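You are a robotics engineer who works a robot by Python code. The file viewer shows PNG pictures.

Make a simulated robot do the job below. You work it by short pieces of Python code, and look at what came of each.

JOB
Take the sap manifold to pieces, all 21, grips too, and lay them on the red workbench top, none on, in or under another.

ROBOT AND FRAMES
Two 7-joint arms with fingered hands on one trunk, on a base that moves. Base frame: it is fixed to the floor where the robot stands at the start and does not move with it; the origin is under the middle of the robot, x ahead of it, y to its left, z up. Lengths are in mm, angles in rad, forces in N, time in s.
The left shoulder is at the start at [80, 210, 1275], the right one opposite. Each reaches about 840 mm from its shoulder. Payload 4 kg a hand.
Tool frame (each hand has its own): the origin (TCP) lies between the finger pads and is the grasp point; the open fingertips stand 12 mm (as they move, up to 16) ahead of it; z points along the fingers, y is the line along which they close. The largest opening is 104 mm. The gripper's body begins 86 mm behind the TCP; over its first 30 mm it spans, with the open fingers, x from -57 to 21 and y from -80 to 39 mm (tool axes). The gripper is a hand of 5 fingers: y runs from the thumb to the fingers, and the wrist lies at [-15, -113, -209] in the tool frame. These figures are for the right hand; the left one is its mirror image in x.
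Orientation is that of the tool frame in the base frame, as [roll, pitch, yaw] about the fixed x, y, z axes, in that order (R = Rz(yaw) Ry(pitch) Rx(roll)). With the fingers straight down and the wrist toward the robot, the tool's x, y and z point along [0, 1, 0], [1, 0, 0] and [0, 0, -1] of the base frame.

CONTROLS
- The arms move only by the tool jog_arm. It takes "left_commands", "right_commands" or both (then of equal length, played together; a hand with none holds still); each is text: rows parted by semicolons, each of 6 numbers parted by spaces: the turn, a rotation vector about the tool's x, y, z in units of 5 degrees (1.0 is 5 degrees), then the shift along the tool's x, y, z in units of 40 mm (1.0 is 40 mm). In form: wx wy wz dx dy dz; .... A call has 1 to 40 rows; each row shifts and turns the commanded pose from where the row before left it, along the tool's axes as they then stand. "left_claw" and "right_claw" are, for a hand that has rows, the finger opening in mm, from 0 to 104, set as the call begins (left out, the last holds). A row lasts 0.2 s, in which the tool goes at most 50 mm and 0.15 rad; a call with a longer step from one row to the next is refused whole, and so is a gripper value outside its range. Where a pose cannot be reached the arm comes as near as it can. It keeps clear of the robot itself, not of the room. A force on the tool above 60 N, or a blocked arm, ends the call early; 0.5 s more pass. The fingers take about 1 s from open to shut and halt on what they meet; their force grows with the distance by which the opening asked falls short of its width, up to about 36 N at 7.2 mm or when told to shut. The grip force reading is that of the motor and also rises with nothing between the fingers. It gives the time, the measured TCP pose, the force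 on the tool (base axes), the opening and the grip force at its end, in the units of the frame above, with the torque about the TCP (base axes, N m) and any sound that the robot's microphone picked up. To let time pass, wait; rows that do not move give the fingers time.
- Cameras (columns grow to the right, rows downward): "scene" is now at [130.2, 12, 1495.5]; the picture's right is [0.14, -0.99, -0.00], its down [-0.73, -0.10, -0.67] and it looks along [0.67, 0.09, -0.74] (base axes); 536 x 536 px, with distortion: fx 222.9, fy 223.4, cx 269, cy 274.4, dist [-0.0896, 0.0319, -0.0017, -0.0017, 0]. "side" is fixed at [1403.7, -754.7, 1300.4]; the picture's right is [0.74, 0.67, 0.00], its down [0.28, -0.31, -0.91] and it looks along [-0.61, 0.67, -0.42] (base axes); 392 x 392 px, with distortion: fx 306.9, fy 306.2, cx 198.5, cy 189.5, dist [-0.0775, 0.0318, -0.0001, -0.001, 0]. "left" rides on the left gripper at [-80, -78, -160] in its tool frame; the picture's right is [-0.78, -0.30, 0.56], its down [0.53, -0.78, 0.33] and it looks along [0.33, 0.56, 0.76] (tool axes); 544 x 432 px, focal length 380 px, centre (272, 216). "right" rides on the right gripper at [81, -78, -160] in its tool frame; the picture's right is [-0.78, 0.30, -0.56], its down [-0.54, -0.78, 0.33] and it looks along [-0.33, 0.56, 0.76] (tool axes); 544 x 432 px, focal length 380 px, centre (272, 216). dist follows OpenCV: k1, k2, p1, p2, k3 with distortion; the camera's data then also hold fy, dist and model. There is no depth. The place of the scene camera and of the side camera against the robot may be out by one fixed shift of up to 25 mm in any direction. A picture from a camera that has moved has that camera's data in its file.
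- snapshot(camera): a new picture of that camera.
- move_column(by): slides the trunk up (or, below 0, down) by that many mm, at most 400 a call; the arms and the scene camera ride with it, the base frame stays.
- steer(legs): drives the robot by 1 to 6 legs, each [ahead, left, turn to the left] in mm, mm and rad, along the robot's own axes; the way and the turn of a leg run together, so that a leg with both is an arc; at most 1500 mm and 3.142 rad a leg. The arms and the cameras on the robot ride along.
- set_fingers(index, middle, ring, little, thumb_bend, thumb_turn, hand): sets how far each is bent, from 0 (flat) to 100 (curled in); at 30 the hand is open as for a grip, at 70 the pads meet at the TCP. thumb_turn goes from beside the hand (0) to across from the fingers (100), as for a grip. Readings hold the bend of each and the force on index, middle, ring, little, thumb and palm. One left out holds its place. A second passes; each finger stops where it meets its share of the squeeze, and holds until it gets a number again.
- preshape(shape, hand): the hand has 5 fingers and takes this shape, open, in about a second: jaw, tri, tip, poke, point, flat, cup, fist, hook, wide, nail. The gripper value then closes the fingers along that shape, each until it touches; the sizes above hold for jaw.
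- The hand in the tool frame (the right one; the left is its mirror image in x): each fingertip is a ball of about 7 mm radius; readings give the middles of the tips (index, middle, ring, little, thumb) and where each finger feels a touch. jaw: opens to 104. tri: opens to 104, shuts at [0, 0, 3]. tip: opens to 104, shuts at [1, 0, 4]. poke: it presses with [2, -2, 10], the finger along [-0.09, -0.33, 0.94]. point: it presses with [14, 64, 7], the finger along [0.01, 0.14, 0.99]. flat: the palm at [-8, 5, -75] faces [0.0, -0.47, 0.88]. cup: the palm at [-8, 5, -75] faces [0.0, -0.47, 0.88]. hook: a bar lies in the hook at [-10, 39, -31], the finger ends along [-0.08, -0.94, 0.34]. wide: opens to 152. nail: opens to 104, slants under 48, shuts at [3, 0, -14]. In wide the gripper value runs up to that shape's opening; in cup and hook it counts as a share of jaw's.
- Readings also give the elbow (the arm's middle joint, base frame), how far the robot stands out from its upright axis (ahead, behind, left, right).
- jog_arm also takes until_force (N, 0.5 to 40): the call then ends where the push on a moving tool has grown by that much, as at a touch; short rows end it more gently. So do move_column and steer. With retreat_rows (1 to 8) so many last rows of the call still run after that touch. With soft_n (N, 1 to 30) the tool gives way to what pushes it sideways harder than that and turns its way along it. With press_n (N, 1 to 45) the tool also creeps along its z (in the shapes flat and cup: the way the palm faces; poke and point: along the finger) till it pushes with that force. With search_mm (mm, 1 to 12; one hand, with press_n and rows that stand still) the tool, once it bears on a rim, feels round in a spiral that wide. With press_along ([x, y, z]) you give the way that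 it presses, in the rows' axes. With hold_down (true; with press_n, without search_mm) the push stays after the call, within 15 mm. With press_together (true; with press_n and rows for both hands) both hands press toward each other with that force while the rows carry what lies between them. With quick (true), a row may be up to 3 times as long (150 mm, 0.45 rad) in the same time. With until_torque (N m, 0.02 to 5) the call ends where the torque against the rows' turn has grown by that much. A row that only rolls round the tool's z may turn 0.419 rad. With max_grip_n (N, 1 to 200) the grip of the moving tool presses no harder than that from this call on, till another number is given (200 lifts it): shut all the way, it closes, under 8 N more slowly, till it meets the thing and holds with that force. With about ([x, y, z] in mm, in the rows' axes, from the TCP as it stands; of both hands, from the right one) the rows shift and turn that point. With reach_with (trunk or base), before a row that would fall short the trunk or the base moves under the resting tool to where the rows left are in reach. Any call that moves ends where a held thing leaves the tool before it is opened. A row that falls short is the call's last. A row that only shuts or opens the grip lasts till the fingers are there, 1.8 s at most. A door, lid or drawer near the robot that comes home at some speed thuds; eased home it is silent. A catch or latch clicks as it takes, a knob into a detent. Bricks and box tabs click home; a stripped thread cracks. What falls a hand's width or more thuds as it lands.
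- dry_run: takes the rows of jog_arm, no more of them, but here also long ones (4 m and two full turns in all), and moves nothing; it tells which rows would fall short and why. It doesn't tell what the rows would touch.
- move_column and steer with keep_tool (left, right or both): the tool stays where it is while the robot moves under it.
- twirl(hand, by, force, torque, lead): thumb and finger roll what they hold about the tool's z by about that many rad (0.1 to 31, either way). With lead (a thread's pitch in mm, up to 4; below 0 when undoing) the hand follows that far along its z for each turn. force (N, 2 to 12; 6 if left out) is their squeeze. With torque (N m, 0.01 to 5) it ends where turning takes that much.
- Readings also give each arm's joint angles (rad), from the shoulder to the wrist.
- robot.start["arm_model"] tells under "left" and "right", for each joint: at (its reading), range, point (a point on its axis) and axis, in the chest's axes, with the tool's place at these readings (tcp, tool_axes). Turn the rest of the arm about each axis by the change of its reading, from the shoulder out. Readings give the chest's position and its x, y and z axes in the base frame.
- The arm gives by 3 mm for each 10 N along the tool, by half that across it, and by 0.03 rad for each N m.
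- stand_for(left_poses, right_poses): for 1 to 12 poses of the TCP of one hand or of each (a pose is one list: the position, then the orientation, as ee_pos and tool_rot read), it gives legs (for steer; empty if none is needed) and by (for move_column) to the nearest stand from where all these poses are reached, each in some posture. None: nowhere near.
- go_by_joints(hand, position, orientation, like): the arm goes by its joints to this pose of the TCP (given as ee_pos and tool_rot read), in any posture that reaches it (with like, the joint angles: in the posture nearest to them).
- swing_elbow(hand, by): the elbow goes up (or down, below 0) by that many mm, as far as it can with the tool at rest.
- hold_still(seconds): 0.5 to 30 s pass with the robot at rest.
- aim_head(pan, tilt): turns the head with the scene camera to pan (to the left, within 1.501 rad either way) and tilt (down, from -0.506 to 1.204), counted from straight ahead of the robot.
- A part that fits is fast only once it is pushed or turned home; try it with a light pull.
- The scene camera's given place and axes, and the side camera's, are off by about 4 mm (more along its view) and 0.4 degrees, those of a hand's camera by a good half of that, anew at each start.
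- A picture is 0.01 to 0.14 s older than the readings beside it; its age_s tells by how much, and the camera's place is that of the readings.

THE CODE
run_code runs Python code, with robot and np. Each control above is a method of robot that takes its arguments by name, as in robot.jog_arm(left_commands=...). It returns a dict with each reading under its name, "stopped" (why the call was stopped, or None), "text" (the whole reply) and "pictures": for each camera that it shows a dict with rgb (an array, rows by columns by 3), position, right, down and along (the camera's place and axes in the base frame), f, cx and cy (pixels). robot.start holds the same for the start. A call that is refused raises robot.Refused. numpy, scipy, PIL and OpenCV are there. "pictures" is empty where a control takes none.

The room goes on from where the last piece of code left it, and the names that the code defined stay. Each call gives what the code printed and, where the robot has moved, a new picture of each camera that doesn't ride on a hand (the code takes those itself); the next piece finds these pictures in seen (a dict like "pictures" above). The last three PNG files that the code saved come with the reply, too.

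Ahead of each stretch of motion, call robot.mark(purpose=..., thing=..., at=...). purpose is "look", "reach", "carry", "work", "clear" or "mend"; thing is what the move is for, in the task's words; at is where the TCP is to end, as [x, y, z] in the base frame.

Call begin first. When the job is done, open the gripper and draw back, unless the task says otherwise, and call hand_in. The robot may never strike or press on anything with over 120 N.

Request:
begin()

```text
The code runs in /workdir/runs/start0.
time_s: 0.0
left_ee_pos: [600.9, 125.2, 1191.6]
left_tool_rot: [-3.141, 0.0, 1.571]
left_contact_force: [0.0, 0.4, 0.2]
left_moment: [-0.01, 0.0, 0.0]
left_opening: 103.7
left_grip_force: 0.0
left_shape: jaw
left_bend: [30.0, 30.0, 30.0, 30.0, 30.0, 97.0]
left_finger forces: [0.0, 0.0, 0.0, 0.0, 0.0, 0.1]
left_fingertips: [[-5.6, 57.9, 3.1], [10.6, 58.8, 4.3], [28.2, 60.3, -0.4], [43.1, 57.4, -18.1], [1.0, -59.5, 2.6]]
left_joint angles: [-0.328, 1.178, 0.232, 1.421, -0.333, -1.909, -0.056]
left_elbow: [334.1, 118.5, 1141.6]
right_ee_pos: [470.9, -358.0, 1155.6]
right_tool_rot: [-3.141, -0.002, 1.571]
right_contact_force: [1.0, -0.2, 0.5]
right_moment: [0.02, -0.01, 0.02]
right_opening: 103.8
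right_grip_force: 0.1
right_shape: jaw
right_bend: [30.0, 30.0, 30.0, 30.0, 30.0, 97.0]
right_finger forces: [0.0, 0.0, 0.0, 0.0, 0.0, 0.0]
right_fingertips: [[6.1, 58.2, 3.7], [-11.0, 58.8, 3.8], [-28.5, 58.1, -0.2], [-42.6, 56.5, -19.7], [-0.2, -59.0, 1.3]]
right_joint angles: [0.874, 0.991, -0.414, 1.838, 0.735, -2.007, 0.054]
right_elbow: [231.7, -400.4, 1097.7]
trunk travel left (down, up): [-650.0, 190.0]
robot x, y, heading: [-0.0, 2.2, 0.001]
stands out: [677.0, 270.0, 291.0, 468.0]
chest position: [4.3, -1.4, 1274.4]
chest axes: [[1.0, 0.0, -0.0029], [0.0, 1.0, 0.001], [0.0029, -0.001, 1.0]]
head pan, tilt: [0.14, 0.831]
at 0 s; pictures: scene, side
```

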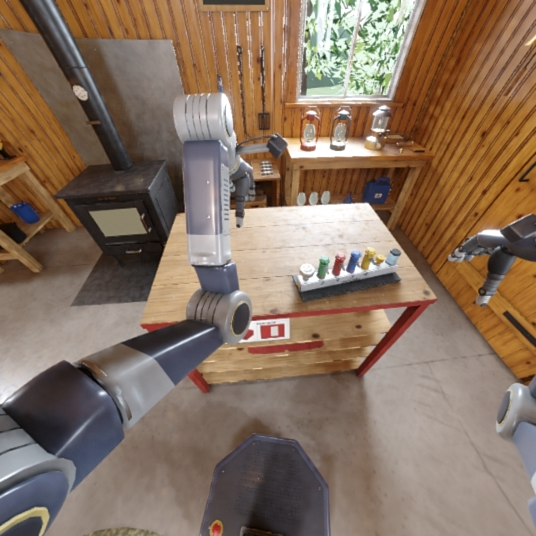

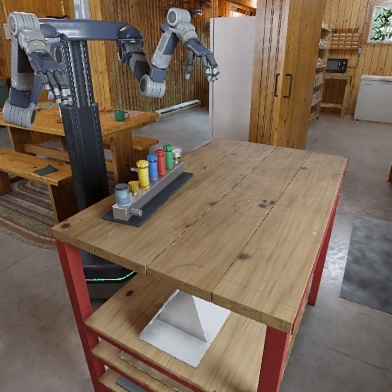

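```python
import numpy as np, cv2, json
from PIL import Image
print(robot.start.keys())
print(robot.start['text'][:500])
pics=robot.start['pictures']
for k,v in pics.items():
    print(k,{a:(b if a!='rgb' else b.shape) for a,b in v.items()})
def crop(p,box,s,name):
    im=Image.fromarray(p['rgb']).crop(box)
    im=im.resize((im.width*s,im.height*s),Image.BICUBIC); im.save(name)
crop(pics['scene'],(230,225,430,365),5,'a.png')
crop(pics['side'],(80,120,220,240),7,'b.png')
print(robot.start['arm_model'])
```

```text
dict_keys(['stopped', 'text', 'time_s', 'left_ee_pos', 'left_tool_rot', 'left_contact_force', 'left_moment', 'left_opening', 'left_grip_force', 'left_shape', 'left_bend', 'left_finger forces', 'left_fingertips', 'left_joint angles', 'left_elbow', 'right_ee_pos', 'right_tool_rot', 'right_contact_force', 'right_moment', 'right_opening', 'right_grip_force', 'right_shape', 'right_bend', 'right_finger forces', 'right_fingertips', 'right_joint angles', 'right_elbow', 'trunk travel left (down, up)', 'robot x, y, heading', 'stands out', 'chest position', 'chest axes', 'head pan, tilt', 'pictures', 'arm_model'])
time_s: 0.0
left_ee_pos: [600.9, 125.2, 1191.6]
left_tool_rot: [-3.141, 0.0, 1.571]
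left_contact_force: [0.0, 0.4, 0.2]
left_moment: [-0.01, 0.0, 0.0]
left_opening: 103.7
left_grip_force: 0.0
left_shape: jaw
left_bend: [30.0, 30.0, 30.0, 30.0, 30.0, 97.0]
left_finger forces: [0.0, 0.0, 0.0, 0.0, 0.0, 0.1]
left_fingertips: [[-5.6, 57.9, 3.1], [10.6, 58.8, 4.3], [28.2, 60.3, -0.4], [43.1, 57.4, -18.1], [1.0, -59.5, 2.6]]
left_joint angles: [-0.328, 1.178, 0.232, 1.421, -0.333, -1.909, -0.056]
left
scene {'position': array([ 130.2,   12. , 1495.5]), 'right': array([ 0.139 , -0.9903, -0.0014]), 'down': array([-0.7337, -0.102 , -0.6718]), 'along': array([ 0.6651,  0.0944, -0.7408]), 'f': 222.9, 'cx': 269.0, 'cy': 274.4, 'fy': 223.4, 'dist': array([-0.0896,  0.0319, -0.0017, -0.0017,  0.    ]), 'model': 'radial', 'age_s': 0.043, 'rgb': (536, 536, 3)}
right {'position': array([ 393.9, -279.4, 1316. ]), 'right': array([ 0.2987, -0.7768,  0.5544]), 'down': array([-0.7771, -0.5351, -0.3311]), 'along': array([ 0.5539, -0.3319, -0.7635]), 'f': 380.4, 'cx': 272.0, 'cy': 216.0, 'age_s': 0.019, 'rgb': (432, 544, 3)}
left {'position': array([ 523.5,   43.3, 1351.3]), 'right': array([-0.2978, -0.7747, -0.5578]), 'down': array([-0.7772,  0.536 , -0.3294]), 'along': array([ 0.5542,  0.3354, -0.7618]), 'f': 380.4, 'cx': 272.0, 'cy': 216.0, 'age_s': 0.022, 'rgb': (432, 544, 3)}
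side {'position': array([1403.7, -754.7, 1300.4]), 'right': array([0.7417, 0.6707, 0.    ]), 'down': array([ 0.2803, -0.3099, -0.9085]), 'along': array([-0.6093,  0.6739, -0.4179]), 'f': 306.9, 'cx': 198.5, 'cy': 189.5, 'fy': 306.2, 'dist': array([-0.0775,  0.0318, -0.0001, -0.001 ,  0.    ]), 'model': 'radial', 'age_s': 0.074, 'rgb': (392, 392, 3)}
{'left': {'at': [-0.32742, 1.17862, 0.23195, 1.42157, -0.33283, -1.90904, -0.0562], 'range': [[-1.8675, 1.8675], [-1.15192, 2.16421], [-2.56563, 2.56563], [0.03491, 2.56563], [-2.86234, 2.86234], [-2.00713, 2.00713], [-3.00197, 3.00197]], 'point': [[76.1, 211.4, 70.1], [76.3, 211.3, 0.1], [155.1, 184.5, -34.0], [330.6, 120.0, -131.7], [367.3, 131.4, -41.5], [479.3, 142.3, 128.7], [521.7, 142.3, 73.0]], 'axis': [[-0.0029, 0.001, 1.0], [-0.3217, -0.9469, 0.0], [-0.8761, 0.2976, 0.3793], [-0.2304, -0.9495, 0.2128], [-0.5491, -0.0537, -0.834], [0.0446, -0.9984, 0.0349], [-0.605, 0.0008, 0.7962]], 'slides': [False, False, False, False, False, False, False], 'tcp': [593.6, 127.1, -80.1], 'tool_axes': [[0.0001, 1.0, -0.0009], [1.0, -0.0001, 0.004], [0.004, -0.0009, -1.0]]}, 'right': {'at': [0.87371, 0.99152, -0.41434, 1.83783, 0.73409, -2.008, 0.05341], 'range': [[-1.8675, 1.8675], [-1.15192, 2.16421], [-2.56563, 2.56563], [0.03491, 2.56563], [-2.86234, 2.86234], [-2.00713, 2.00713], [-3.00197, 3.00197]], 'point': [[76.1, -208.6, 70.5], [76.3, -208.7, 0.5], [124.8, -266.5, -48.5], [225.4, -398.8, -178.4], [256.2, -381.1, -87.0], [350.8, -371.1, 93.5], [393.2, -371.1, 37.8]], 'axis': [[0.0029, -0.001, -1.0], [-0.7667, -0.6421, -0.0016], [0.5389, -0.6422, -0.5452], [-0.5613, -0.7563, 0.3361], [0.4636, 0.049, 0.8847], [0.0426, -0.9985, 0.033], [0.6055, -0.0004, -0.7958]], 'slides': [False, False, False, False, False, False, False], 'tcp':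 [465.2, -356.2, -115.2], 'tool_axes': [[-0.0002, 1.0, -0.0007], [1.0, 0.0002, 0.0046], [0.0046, -0.0007, -1.0]]}}
at 0 s; pictures: a.png, b.png
```

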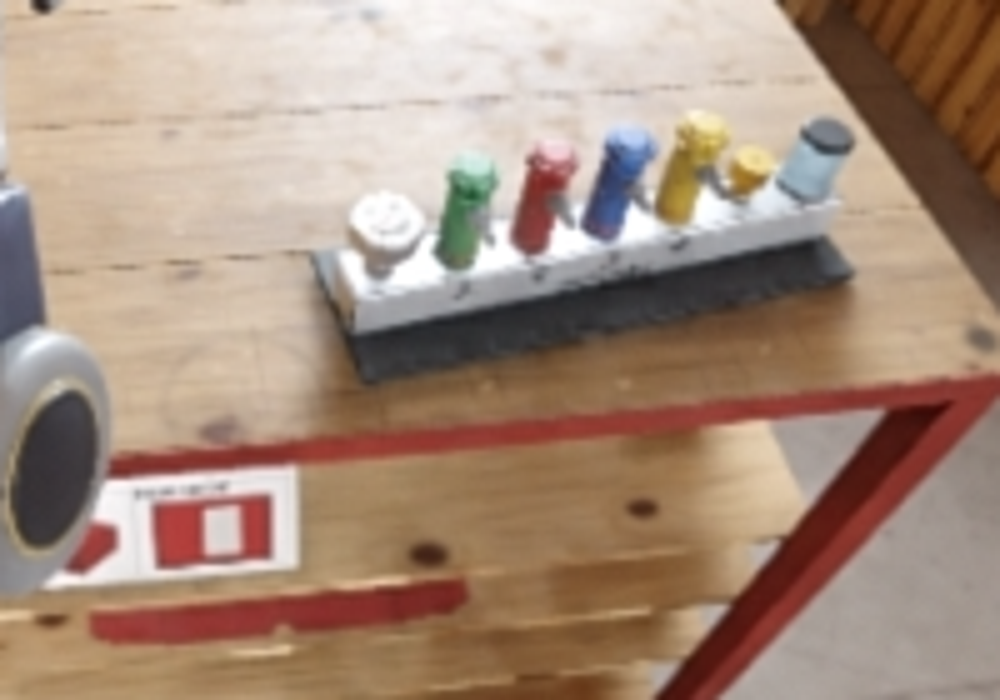

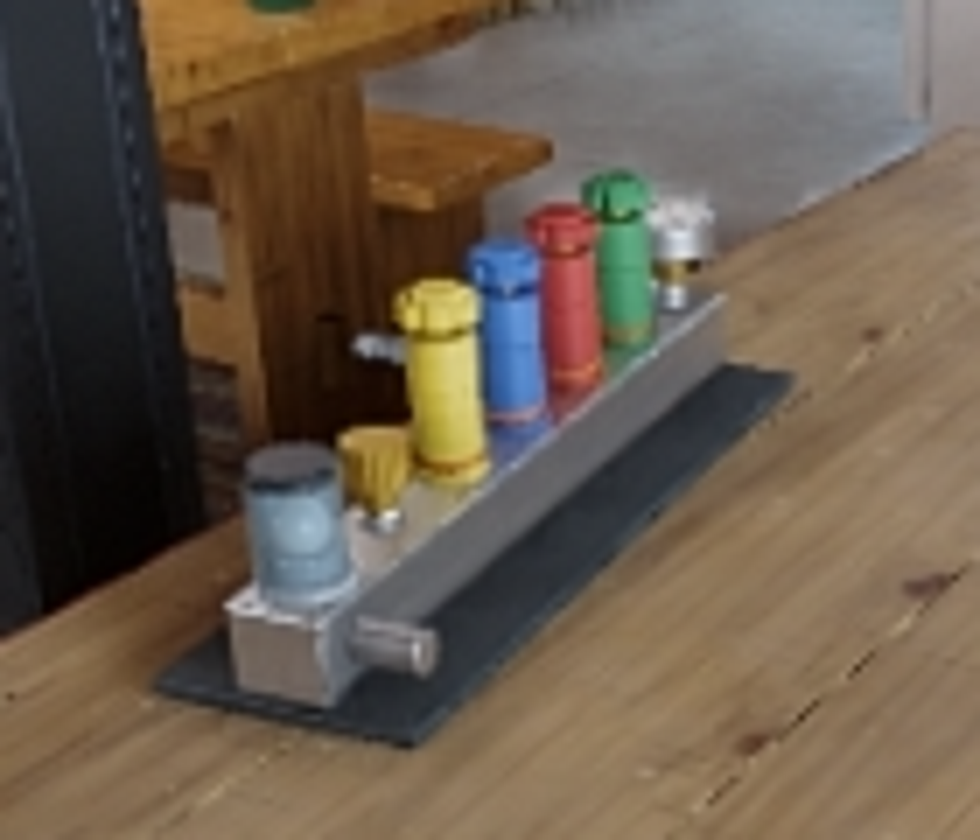

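```python
crop(pics['right'],(0,0,544,432),2,'a.png')
crop(pics['left'],(0,0,544,432),2,'b.png')
crop(pics['scene'],(0,0,536,536),2,'c.png')
```

```text
at 0 s; pictures: a.png, b.png, c.png
```

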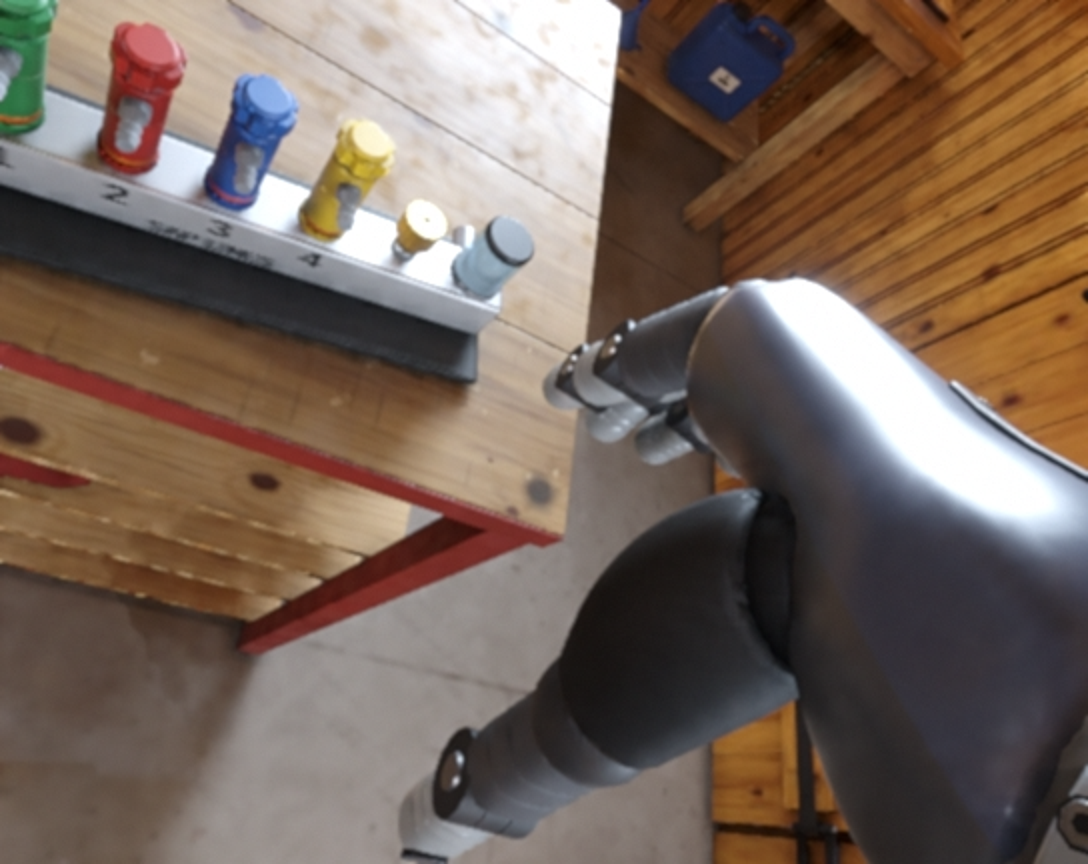

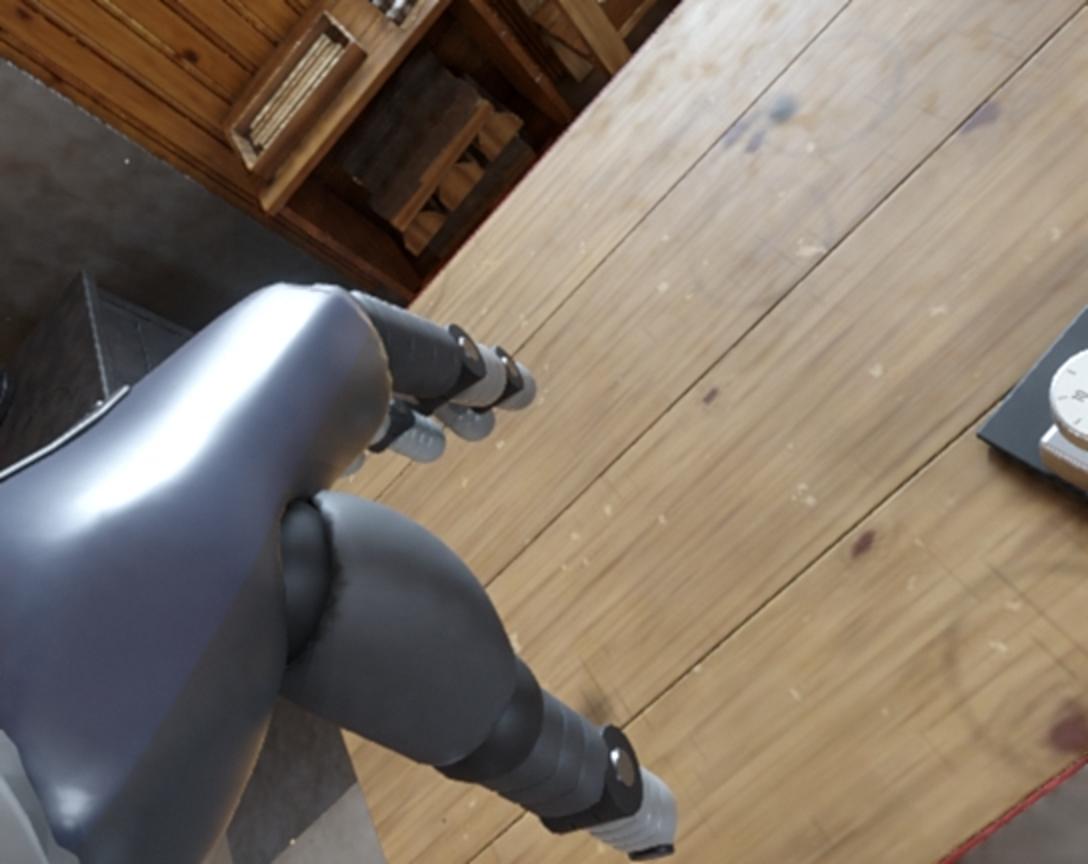

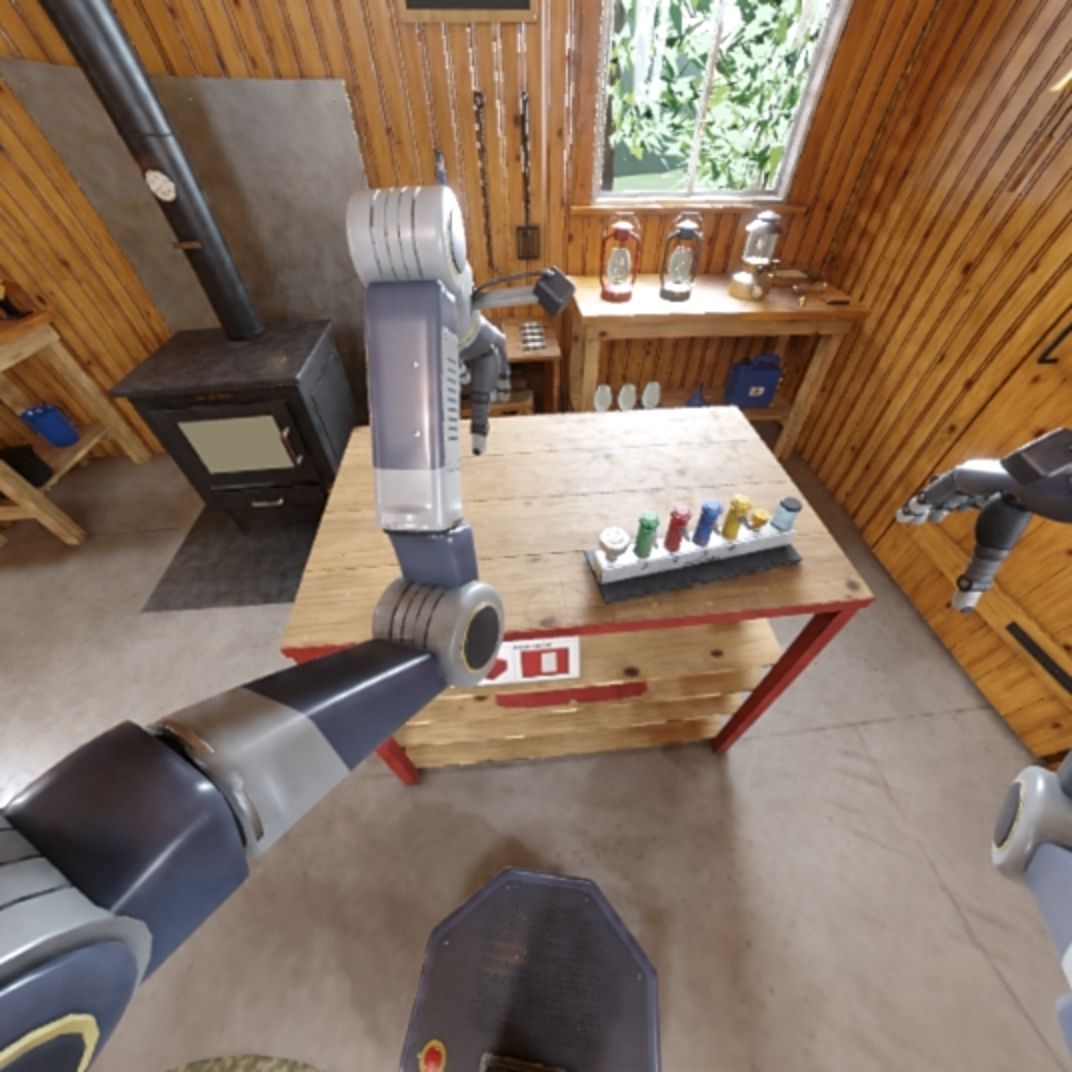

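```python
from scipy.spatial.transform import Rotation as Rot
def ray(p,u,v):
    fy=p.get('fy',p['f'])
    if 'dist' in p:
        K=np.array([[p['f'],0,p['cx']],[0,fy,p['cy']],[0,0,1.]])
        x,y=cv2.undistortPointsIter(np.array([[[u,v]]],float),K,np.array(p['dist'],float),None,None,(3,50,1e-9))[0,0]
    else:
        x,y=(u-p['cx'])/p['f'],(v-p['cy'])/fy
    d=x*np.array(p['right'])+y*np.array(p['down'])+np.array(p['along'])
    return np.array(p['position'],float),d/np.linalg.norm(d)
def proj(p,X):
    X=np.atleast_2d(np.array(X,float))-p['position']
    c=np.stack([X@p['right'],X@p['down'],X@p['along']],1)
    fy=p.get('fy',p['f'])
    K=np.array([[p['f'],0,p['cx']],[0,fy,p['cy']],[0,0,1.]])
    o,_=cv2.projectPoints(c,np.zeros(3),np.zeros(3),K,np.array(p.get('dist',np.zeros(5)),float))
    return o[:,0,:]
def tri(*obs):
    A=np.zeros((3,3));b=np.zeros(3);rs=[]
    for p,u,v in obs:
        o,d=ray(p,u,v);M=np.eye(3)-np.outer(d,d);A+=M;b+=M@o;rs.append((o,M))
    X=np.linalg.solve(A,b)
    return X.round(1),[round(float(np.linalg.norm(M@(X-o))),1) for o,M in rs]
def onz(p,u,v,z):
    o,d=ray(p,u,v);return (o+d*(z-o[2])/d[2]).round(1)
def avg(cam,n=6):
    ps=[robot.snapshot(camera=cam)['pictures'][cam] for i in range(n)]
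    p=dict(ps[-1]);p['rgb']=np.mean([q['rgb'] for q in ps],0).round().astype(np.uint8);return p
from PIL import ImageDraw
def crop(p,box,s,name,grid=0,pts=None):
    im=Image.fromarray(p['rgb']).crop(box)
    im=im.resize((int(im.width*s),int(im.height*s)),Image.LANCZOS)
    d=ImageDraw.Draw(im)
    if grid:
        for x in range((box[0]//grid+1)*grid,box[2],grid):
            X=(x-box[0]+.5)*s; d.line([X,0,X,8],fill=(255,0,255)); d.text((X+2,8),str(x),fill=(255,0,255))
        for y in range((box[1]//grid+1)*grid,box[3],grid):
            Y=(y-box[1]+.5)*s; d.line([0,Y,8,Y],fill=(255,0,255)); d.text((10,Y-5),str(y),fill=(255,0,255))
    if pts is not None:
        for u,v in proj(p,pts):
            X=(u-box[0]+.5)*s;Y=(v-box[1]+.5)*s
            d.ellipse([X-2,Y-2,X+2,Y+2],fill=(255,0,255))
    im.save(name)
S0=avg('scene');D0=avg('side');R0=avg('right');L0=avg('left',2)
crop(R0,(0,0,280,200),4.5,'a.png',20)
crop(D0,(95,135,200,232),11,'b.png',10)
crop(S0,(285,240,410,305),10,'c.png',10)
```

```text
at 0 s; pictures: a.png, b.png, c.png
```

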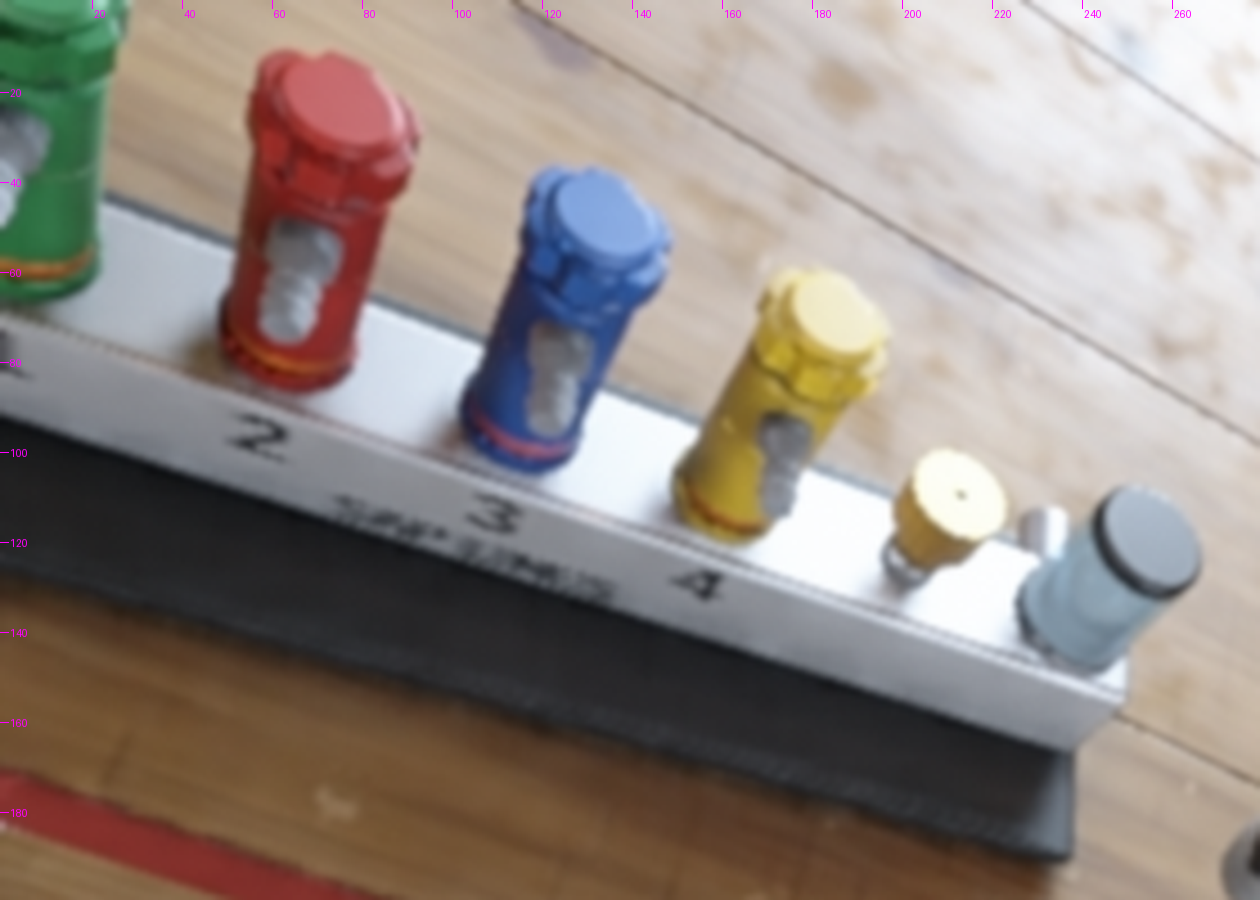

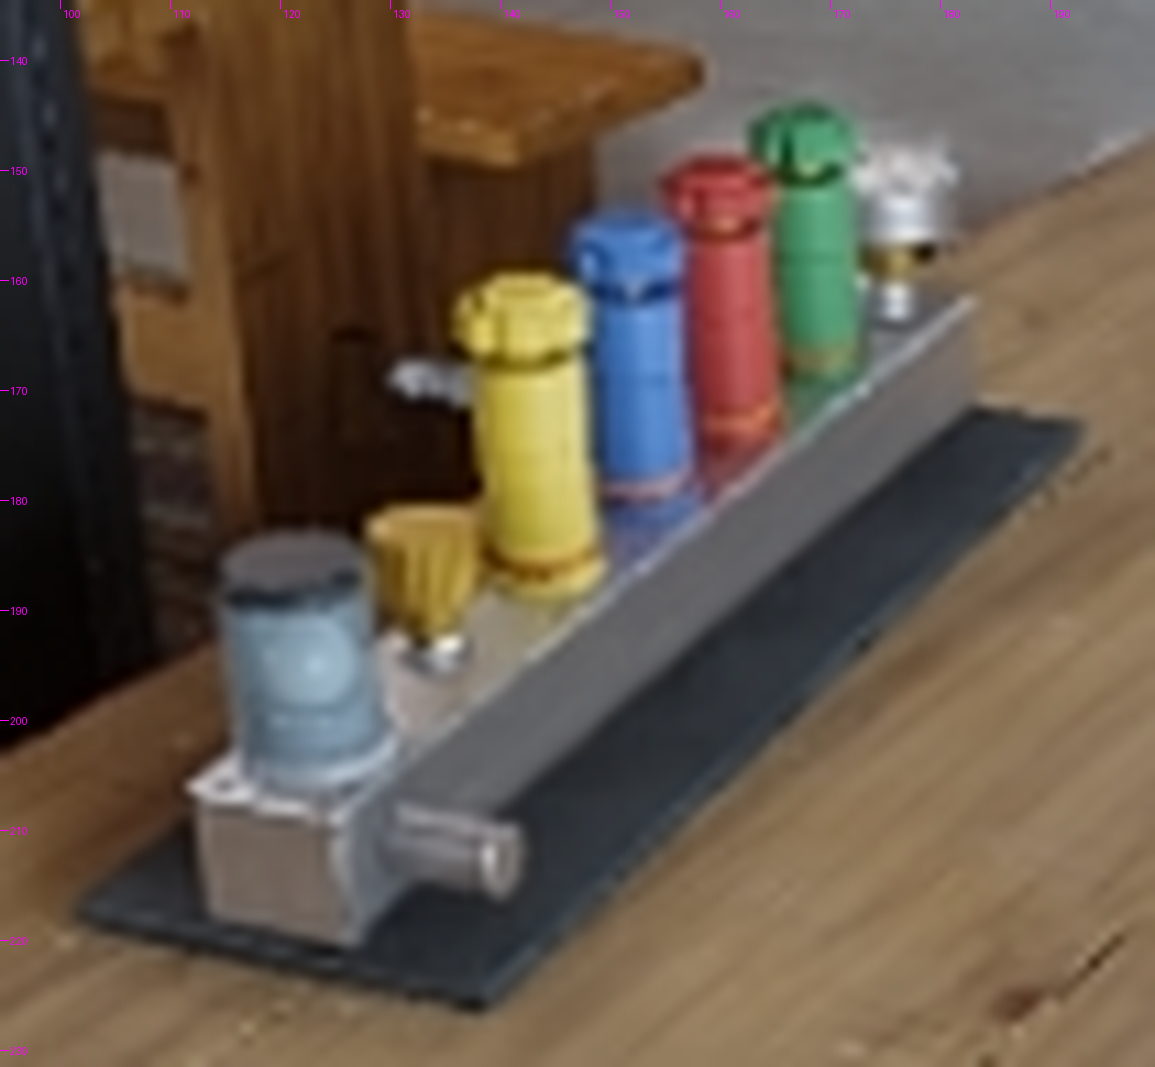

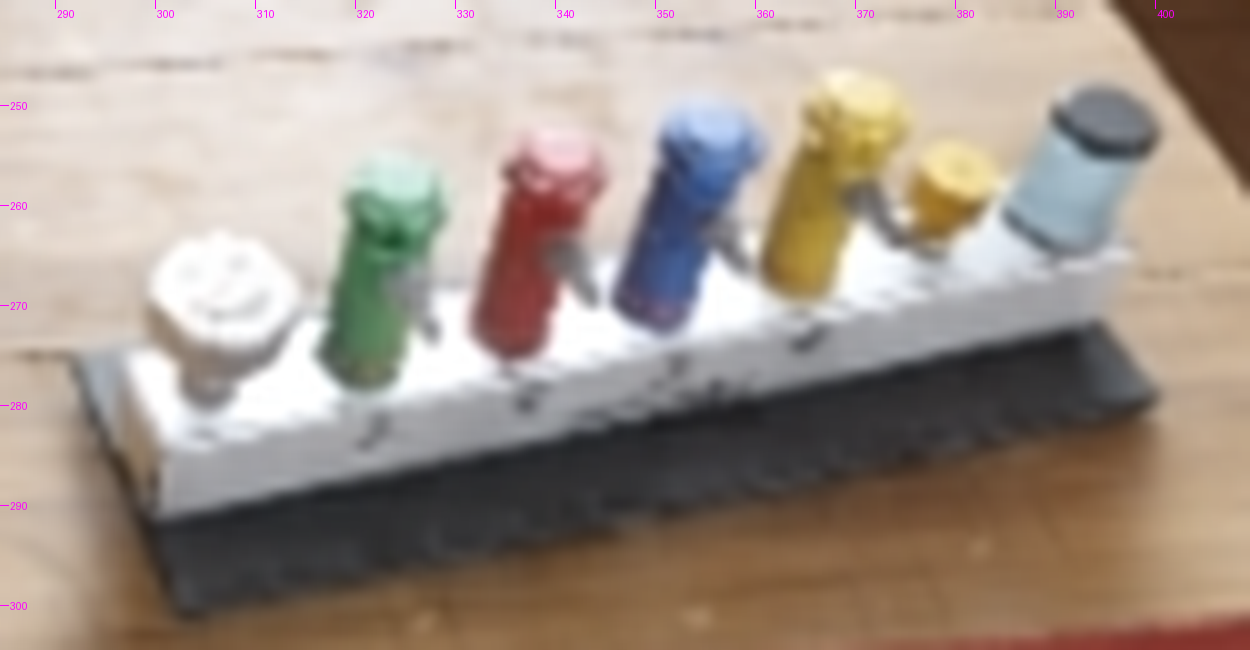

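```python
P={'red':((75.1,21.3),(160,149.5),(340.3,254.3)),'blue':((133.5,46.2),(152,154.7),(355.8,251.5)),'yel':((185,68.4),(142.5,160.6),(370.5,249)),
'brass':((213,109.3),(133.1,181.5),(380,256)),'jar':((255,118.4),(121.3,185.4),(395.2,251)),'plate':((237.7,190),(101.3,217.2),(400.5,279.3)),'corner':((281,268.5),(52,228),(437,298.5))}
for k,(a,b,c) in P.items():
    print(k,'RD',tri((R0,*a),(D0,*b)),'SD',tri((S0,*c),(D0,*b)),'RS',tri((R0,*a),(S0,*c)))
print('green',tri((S0,324.2,257),(D0,167.7,144.7)))
print('gauge',tri((S0,306.7,268),(D0,176.8,149.5)))
crop(S0,(230,305,340,365),10,'a.png',10)
crop(D0,(0,100,392,392),3,'b.png',20)
```

```text
red RD (array([ 683.3, -149.6, 1005. ]), [8.8, 8.8]) SD (array([ 685.1, -142.5, 1009.7]), [0.3, 0.3]) RS (array([ 697.2, -148.9,  990.3]), [6.6, 6.6])
blue RD (array([ 703.2, -199.5, 1004.9]), [8.7, 8.7]) SD (array([ 707. , -194.7, 1009.8]), [1.1, 1.1]) RS (array([ 715.5, -201.9,  993.3]), [6.6, 6.6])
yel RD (array([ 722.4, -250.9, 1004.9]), [8.1, 8.1]) SD (array([ 727.4, -246.9, 1009.5]), [0.9, 0.9]) RS (array([ 736.4, -255.1,  993.3]), [6.5, 6.5])
brass RD (array([ 739.3, -301.8,  961.7]), [7.7, 7.7]) SD (array([ 746.4, -298.4,  966.3]), [0.4, 0.4]) RS (array([ 754.1, -307.3,  950.4]), [7.2, 7.2])
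jar RD (array([ 758.8, -352.1,  973.3]), [6.4, 6.4]) SD (array([ 768. , -352.1,  978.5]), [1.2, 1.2]) RS (array([ 766.6, -357.2,  970.7]), [6.7, 6.7])
plate RD (array([ 715.3, -398.5,  881.3]), [5.4, 5.4]) SD (array([ 721.8, -398.3,  885.1]), [2.2, 2.2]) RS (array([ 714. , -400.2,  886.5]), [4.6, 4.6])
corner RD (array([ 649.1, -510.7,  871.2]), [5.7, 5.7]) SD (array([ 654.9, -512.8,  875.4]), [6.1, 6.1]) RS (array([ 633.5, -501.2,  897.9]), [1.6, 1.6])
green (array([ 664.2,  -89.9, 1010. ]), [0.1, 0.1])
gauge (array([645.9, -36.1, 975.1]), [4.1, 4.1])
at 0 s; pictures: a.png, b.png
```

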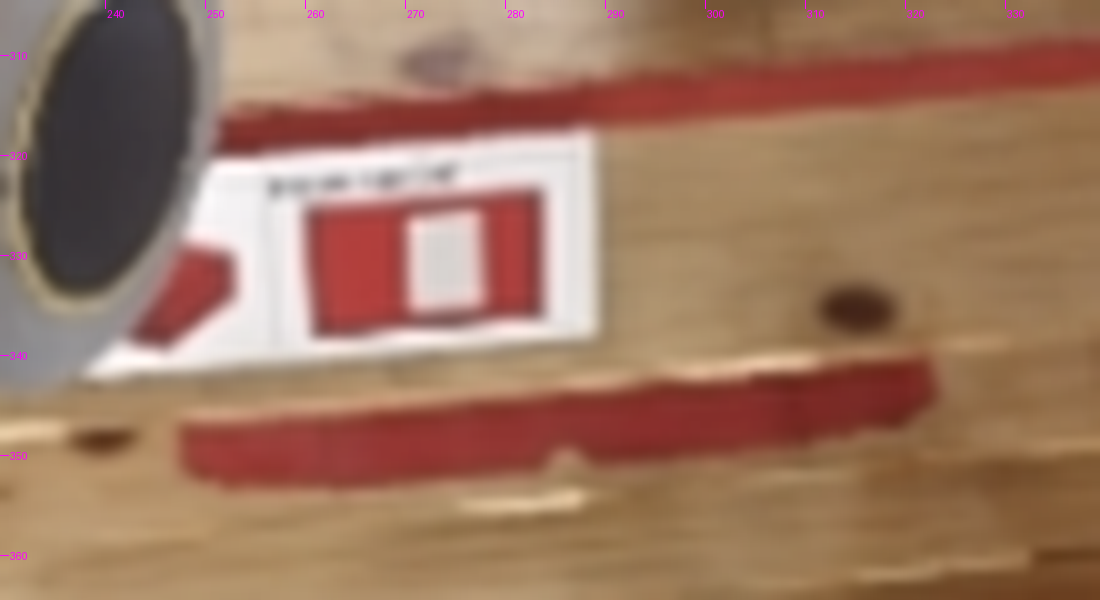

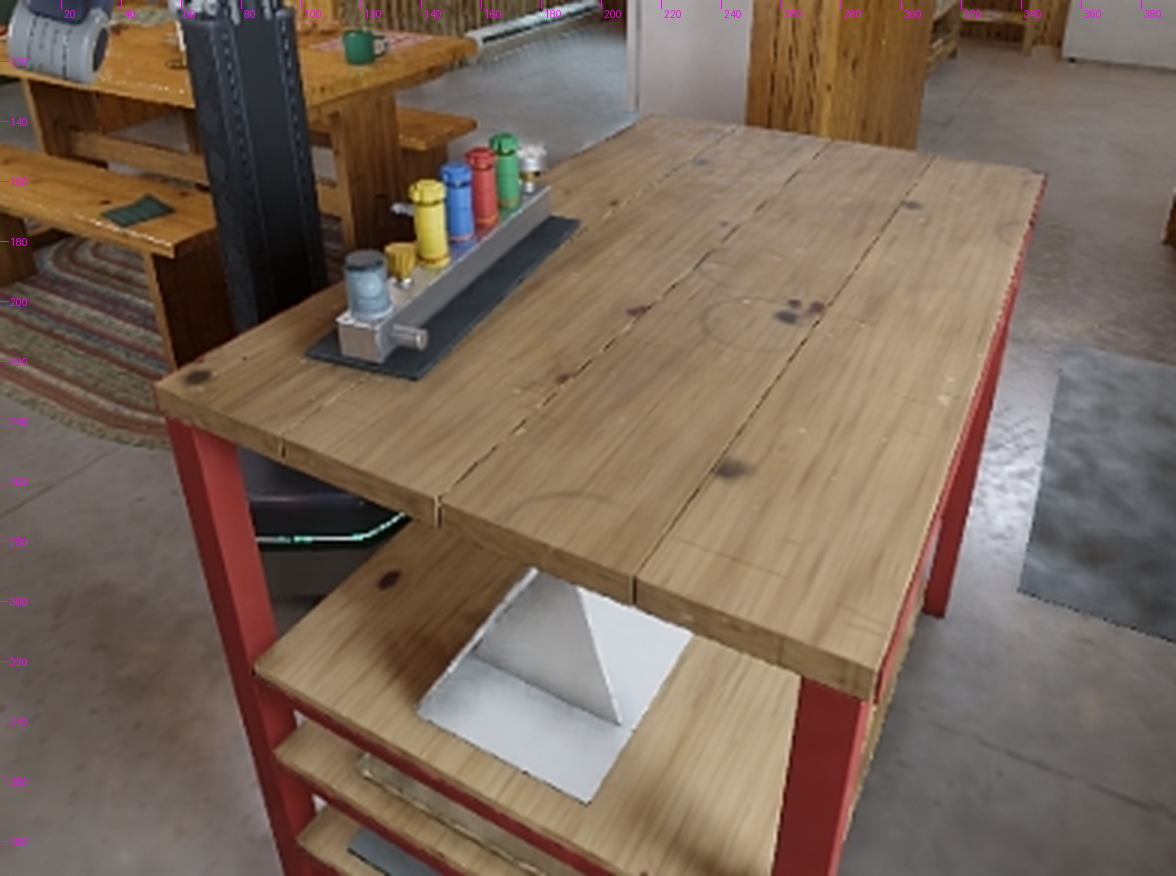

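```python
st=robot.start
def Rm(r): return Rot.from_euler('xyz',r).as_matrix()
def tips(st,h): return np.array(st[h+'_ee_pos'])+np.array(st[h+'_fingertips'])@Rm(st[h+'_tool_rot']).T
T=np.vstack([tips(st,'left'),tips(st,'right')])
print(T.round(1)); print(proj(S0,T).round(1)); print(proj(D0,T).round(1))
crop(S0,(440,220,536,316),10,'a.png',10,T)
crop(S0,(205,160,275,240),10,'b.png',10,T)
crop(D0,(0,20,240,120),6,'c.png',10,T)
```

```text
[[ 658.8  119.6 1188.5]
 [ 659.7  135.8 1187.3]
 [ 661.2  153.4 1192. ]
 [ 658.3  168.3 1209.7]
 [ 541.4  126.2 1189. ]
 [ 529.1 -351.9 1151.9]
 [ 529.7 -369.  1151.7]
 [ 529.  -386.5 1155.7]
 [ 527.4 -400.6 1175.2]
 [ 411.9 -358.2 1154.3]]
[[256.7 201.9]
 [250.8 201.8]
 [244.4 199.5]
 [238.  193.5]
 [244.9 227.6]
 [450.  263.3]
 [457.3 263.9]
 [466.1 263.7]
 [478.7 258.5]
 [478.2 305.2]]
[[207.9  84.2]
 [211.   84.3]
 [214.4  82.6]
 [216.5  77.3]
 [185.7  81.9]
 [ 66.7 107.9]
 [ 61.1 108.8]
 [ 54.7 108.2]
 [ 48.2 101.7]
 [ 47.1 103.3]]
at 0 s; pictures: a.png, b.png, c.png
```

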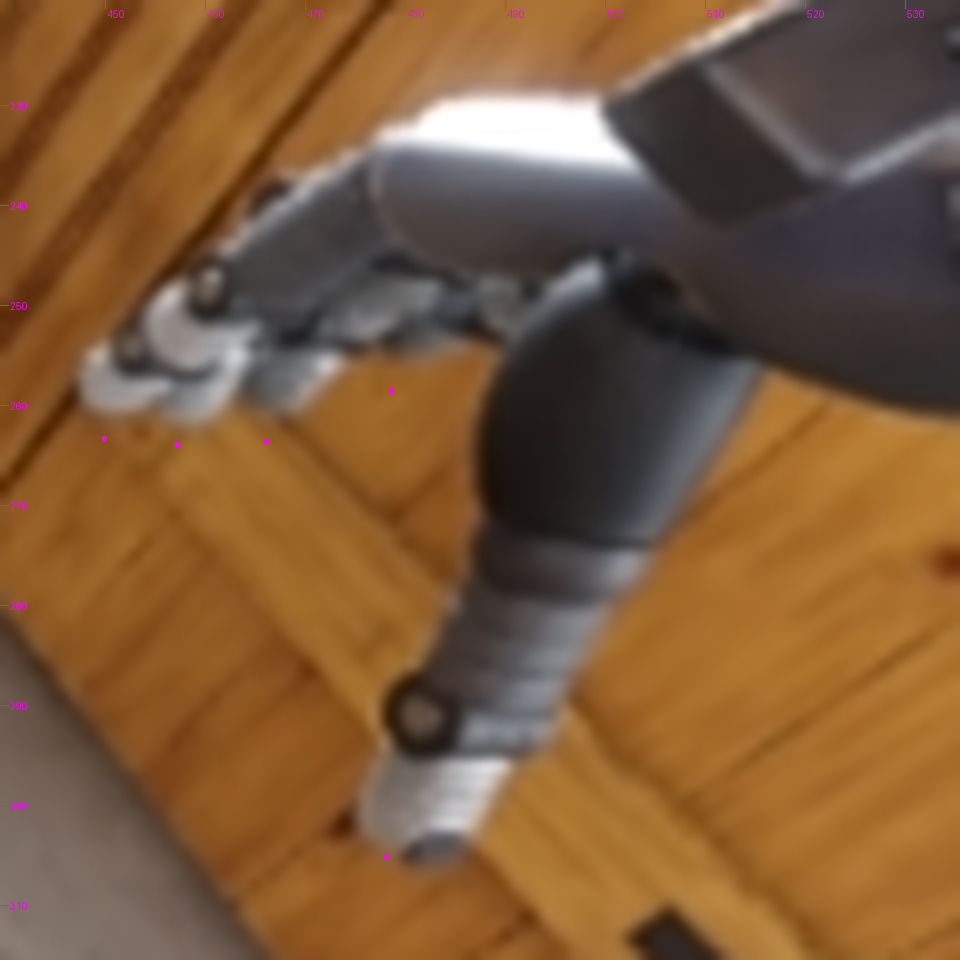

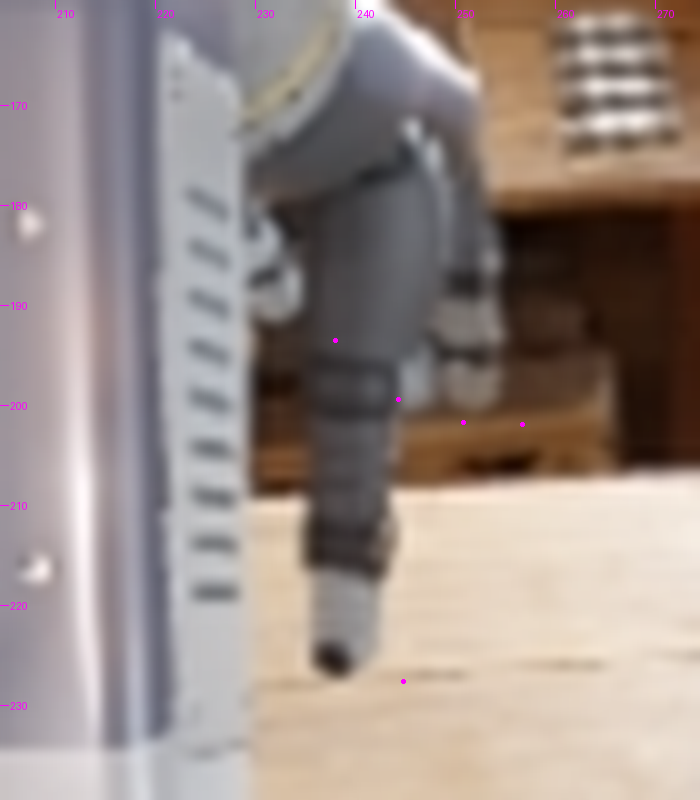

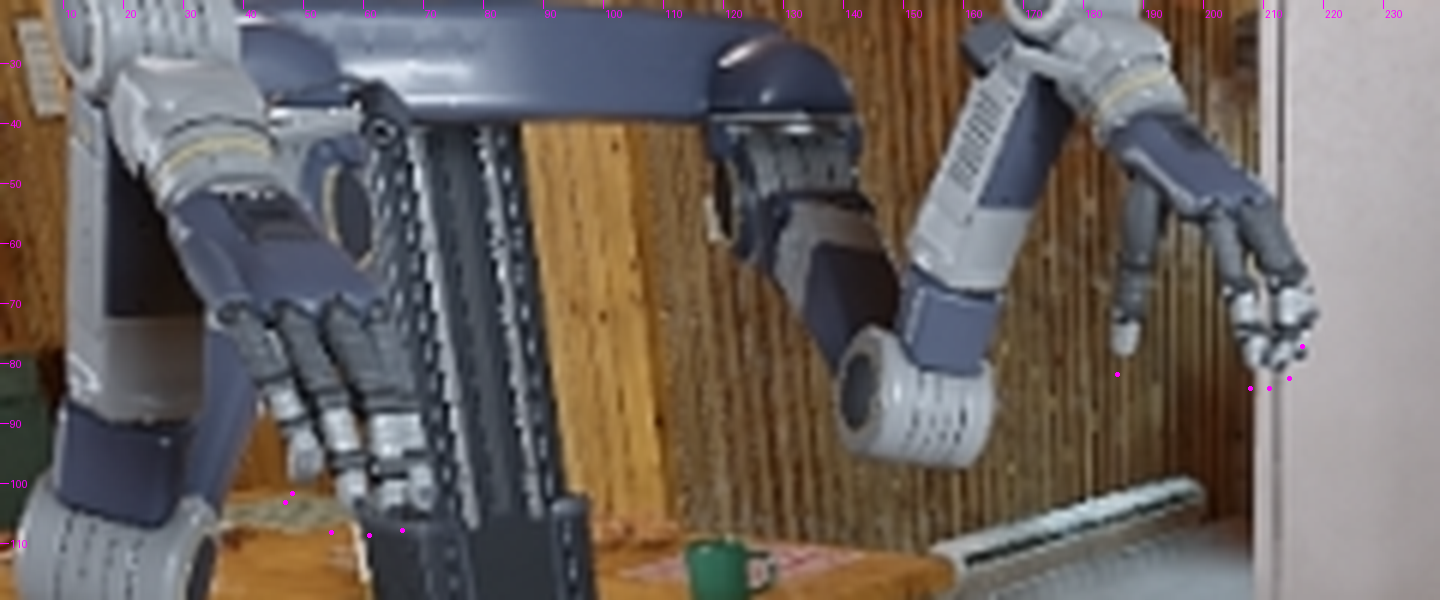

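```python
from scipy.optimize import least_squares
def adj(p,t,w):
    q=dict(p);R=Rot.from_rotvec(w).as_matrix()
    q['position']=np.array(p['position'])+t
    for k in('right','down','along'): q[k]=R@np.array(p[k])
    return q
fS=[(4,238.5,223),(0,251.5,197.5),(5,451.5,257.5),(9,481,301),(6,459,258.5)]
fD=[(4,187,76.5),(0,209,78.5),(5,69.5,101.5),(6,64.5,102),(7,58,101.5),(8,50.5,96)]
keys=['red','blue','yel','brass','jar','plate']
def res(x):
    s=x[:3];S=adj(S0,s+x[3:6],x[6:9]);D=adj(D0,s+x[9:12],x[12:15]);R=adj(R0,x[15:18],x[18:21])
    r=list(x[3:6]/3)+list(x[6:9]/.005)+list(x[9:12]/3)+list(x[12:15]/.005)+list(x[15:18]/1.5)+list(x[18:21]/.003)
    for i,u,v in fS: r+=list((proj(S,T[i])[0]-[u,v])/.7)
    for i,u,v in fD: r+=list((proj(D,T[i])[0]-[u,v])/.7)
    for j,k in enumerate(keys):
        X=x[21+3*j:24+3*j]
        for c,uv in zip((R,D,S),P[k]): r+=list((proj(c,X)[0]-uv)/.5)
    return np.array(r)
x0=np.concatenate([np.zeros(21)]+[tri((S0,*P[k][2]),(D0,*P[k][1]))[0] for k in keys])
o=least_squares(res,x0);x=o.x
print(x[:21].round(3),o.cost);print(dict(zip(keys,x[21:].reshape(-1,3).round(1))))
calS=(x[:3]+x[3:6],x[6:9]);calD=(x[:3]+x[9:12],x[12:15])
S1=adj(S0,*calS);D1=adj(D0,*calD)
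print('green',tri((S1,324.2,257),(D1,167.7,144.7)),'gauge',tri((S1,306.7,268),(D1,176.8,150.5)))
zt=855
for n,(a,b) in {'nr':((436,299),(51,227)),'nl':((141,323),(215,138)),'fl':((177,214),(348,157)),'fr':((368,203),(290,322))}.items():
    print(n,tri((S1,*a),(D1,*b)))
print('plate',tri((S1,303,300.7),(D1,140,170))[0],onz(S1,303,300.7,862),tri((S1,291.5,275),(D1,193,173)),onz(D1,138.5,225.5,862))
print('base front',[onz(S1,270,436,z) for z in (200,250,300)])
```

```text
[ 7.3380e+00 -1.2641e+01 -1.6269e+01 -2.3100e-01  3.3900e-01 -6.8400e-01
  7.0000e-03  2.0000e-03 -3.0000e-03  2.3100e-01 -3.3900e-01  6.8400e-01
 -3.0000e-03  1.0000e-03  1.0000e-03  9.8000e-02 -3.3500e-01  4.2600e-01
 -0.0000e+00 -0.0000e+00 -1.0000e-03] 6.192021835595096
{'red': array([ 688.1, -153.3,  991.8]), 'blue': array([ 709. , -204.8,  991.7]), 'yel': array([ 730. , -257.4,  991.5]), 'brass': array([ 748.4, -309.9,  947.4]), 'jar': array([ 769.5, -361.6,  959.7]), 'plate': array([ 724.4, -408.7,  866. ])}
green (array([ 667.8, -100.9,  992.3]), [0.8, 0.8]) gauge (array([651.6, -48. , 954.7]), [2.1, 2.1])
nr (array([ 653.3, -521.9,  856.2]), [0.7, 0.7])
nl (array([424. , 454.1, 861.4]), [5.0, 5.0])
fl (array([1049.4,  608.6,  855.9]), [1.7, 1.7])
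fr (array([1275.9, -382.5,  858.1]), [1.4, 1.4])
plate [543.  -82.3 880.6] [585.3 -49.6 862. ] (array([690.9,  -3.5, 867.5]), [1.0, 1.0]) [ 829.8 -362.9  862. ]
base front [array([247.3,  19.6, 200. ]), array([243. ,  18.9, 250. ]), array([238.7,  18.1, 300. ])]
at 0 s; pictures: none, as the robot has not moved
```

```python
for uv in [(440,275),(480,320),(530,378),(400,232),(358,376),(207,392),(130,530),(330,520),(210,490),(300,442)]: print(uv,onz(S1,*uv,0))
psi=0.381
ex=np.array([np.cos(psi),np.sin(psi),0]);ey=np.array([-np.sin(psi),np.cos(psi),0]);ez=np.array([0,0,1.])
M0=np.array([709,-205,0.])
def W(a,b,z): return M0+a*ex+b*ey+z*ez
def Wi(X): X=np.array(X)-M0; return np.array([X@ex,X@ey,X@ez]).T.round(1)
for n,X in dict(nr=(653,-522,858),nl=(424,454,858),fl=(1049,609,858),fr=(1276,-382,858),p1=(724.4,-408.7,866),p2=(585.3,-49.6,862),p3=(690.9,-3.5,867),p4=(829.8,-362.9,862),gauge=(651.6,-48,954.7),green=(667.8,-100.9,992.3),red=(688.1,-153.3,991.8),yel=(730,-257.4,991),brass=(748.4,-309.9,947),jar=(769.5,-361.6,959.7)).items(): print(n,Wi(X))
print(W(-500,40,0))
```

```text
(440, 275) [ 1654.4 -1382.4     0. ]
(480, 320) [ 1191.3 -1527.3     0. ]
(530, 378) [  773.9 -1622.4     0. ]
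(400, 232) [ 2275.7 -1168.8     0. ]
(358, 376) [ 657.7 -498.3    0. ]
(207, 392) [438.7 440.4   0. ]
(130, 530) [-167.9  602.5    0. ]
(330, 520) [ -21.7 -297.4    0. ]
(210, 490) [ -0.9 285.5   0. ]
(300, 442) [ 257.6 -144.1    0. ]
nr [-169.9 -273.4  858. ]
nl [-19.5 717.7 858. ]
fl [618.3 629.2 858. ]
fr [ 460.5 -375.1  858. ]
p1 [ -61.4 -194.8  866. ]
p2 [-57.  190.3 862. ]
p3 [ 58.1 193.8 867. ]
p4 [  53.4 -191.5  862. ]
gauge [  5.1 167.1 954.7]
green [5.000e-01 1.120e+02 9.923e+02]
red [-2.000e-01  5.580e+01  9.918e+02]
yel [  0.  -56.5 991. ]
brass [  -2.4 -112.   947. ]
jar [  -2.1 -167.9  959.7]
[ 229.97941664 -353.79274418    0.        ]
at 0 s; pictures: none, as the robot has not moved
```

```python
ST=dict(robot.start)
def upd(r,show=True,hands=('left','right')):
    global ST
    ST.update({k:v for k,v in r.items() if k not in('pictures',)})
    if show:
        print('t',r.get('time_s'),'stopped:',r.get('stopped'))
        for h in hands:
            print(' ',h,'W',Wi(ST[h+'_ee_pos']),'rot',ST[h+'_tool_rot'],'F',ST[h+'_contact_force'],'M',ST[h+'_moment'],'open',ST[h+'_opening'],'grip',ST[h+'_grip_force'],'ff',ST[h+'_finger forces'])
        for l in r['text'].split('\n'):
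            if not l.startswith(('left_','right_','time_s','trunk travel','robot x','stands out','chest ','head pan','at ')): print('  >>',l)
    return r
d=np.array([230,-356.]);th=psi
c,s=np.cos(-th/2),np.sin(-th/2);v=np.array([c*d[0]-s*d[1],s*d[0]+c*d[1]])/(np.sin(th/2)/(th/2))
robot.mark(purpose='reach',thing='sap manifold',at=[float(a) for a in W(-30,-320,1155)])
r=upd(robot.steer(legs=[[float(v[0]),float(v[1]),th]]))
print(r['text'])
```

```text
t 3.2 stopped: None
  left W [  99.9  160.4 1192.6] rot [-3.138, -0.004, 1.946] F [0.4, 0.8, 0.7] M [0.02, -0.01, 0.01] open 103.7 grip 0.1 ff [0.1, 0.0, 0.0, 0.0, 0.1, 0.0]
  right W [ -29.6 -322.1 1155.9] rot [-3.14, -0.004, 1.947] F [-0.1, 0.0, -0.1] M [0.0, -0.02, 0.02] open 103.8 grip 0.1 ff [0.1, 0.0, 0.0, 0.0, 0.0, 0.1]
time_s: 3.2
left_ee_pos: [742.1, -19.0, 1192.6]
left_tool_rot: [-3.138, -0.004, 1.946]
left_contact_force: [0.4, 0.8, 0.7]
left_moment: [0.02, -0.01, 0.01]
left_opening: 103.7
left_grip_force: 0.1
left_shape: jaw
left_bend: [30.0, 30.0, 30.0, 30.0, 30.0, 97.0]
left_finger forces: [0.1, 0.0, 0.0, 0.0, 0.1, 0.0]
left_fingertips: [[-5.6, 57.9, 3.1], [10.6, 58.8, 4.3], [28.2, 60.3, -0.4], [43.1, 57.4, -18.1], [1.0, -59.5, 2.6]]
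left_joint angles: [-0.328, 1.18, 0.23, 1.421, -0.333, -1.909, -0.056]
left_elbow: [495.9, -119.6, 1140.3]
right_ee_pos: [801.3, -515.0, 1155.9]
right_tool_rot: [-3.14, -0.004, 1.947]
right_contact_force: [-0.1, 0.0, -0.1]
right_moment: [0.0, -0.02, 0.02]
right_opening: 103.8
right_grip_force: 0.1
right_shape: jaw
right_bend: [30.0, 30.0, 30.0, 30.0, 30.0, 97.0]
right_finger forces: [0.1, 0.0, 0.0, 0.0, 0.0, 0.1]
right_fingertips: [[6.1, 58.2, 3.7], [-11.0, 58.8, 3.8], [-28.5, 58.1, -0.2], [-42.6, 56.5, -19.7], [-0.2, -59.0, 1.3]]
right_joint angles: [0.874, 0.993, -0.414, 1.836, 0.735, -2.009, 0.052]
right_elbow: [586.7, -642.1, 1095.4]
trunk travel left (down, up): [-650.0, 190.0]
robot x, y, heading: [227.4, -353.8, 0.381]
stands out: [677.0, 270.0, 290.0, 469.0]
chest position: [233.9, -354.2, 1274.4]
chest axes: [[0.93, 0.3676, -0.0029], [-0.3676, 0.93, 0.0013], [0.0032, -0.0002, 1.0]]
head pan, tilt: [0.14, 0.831]
at 3 s; pictures: scene, side
```

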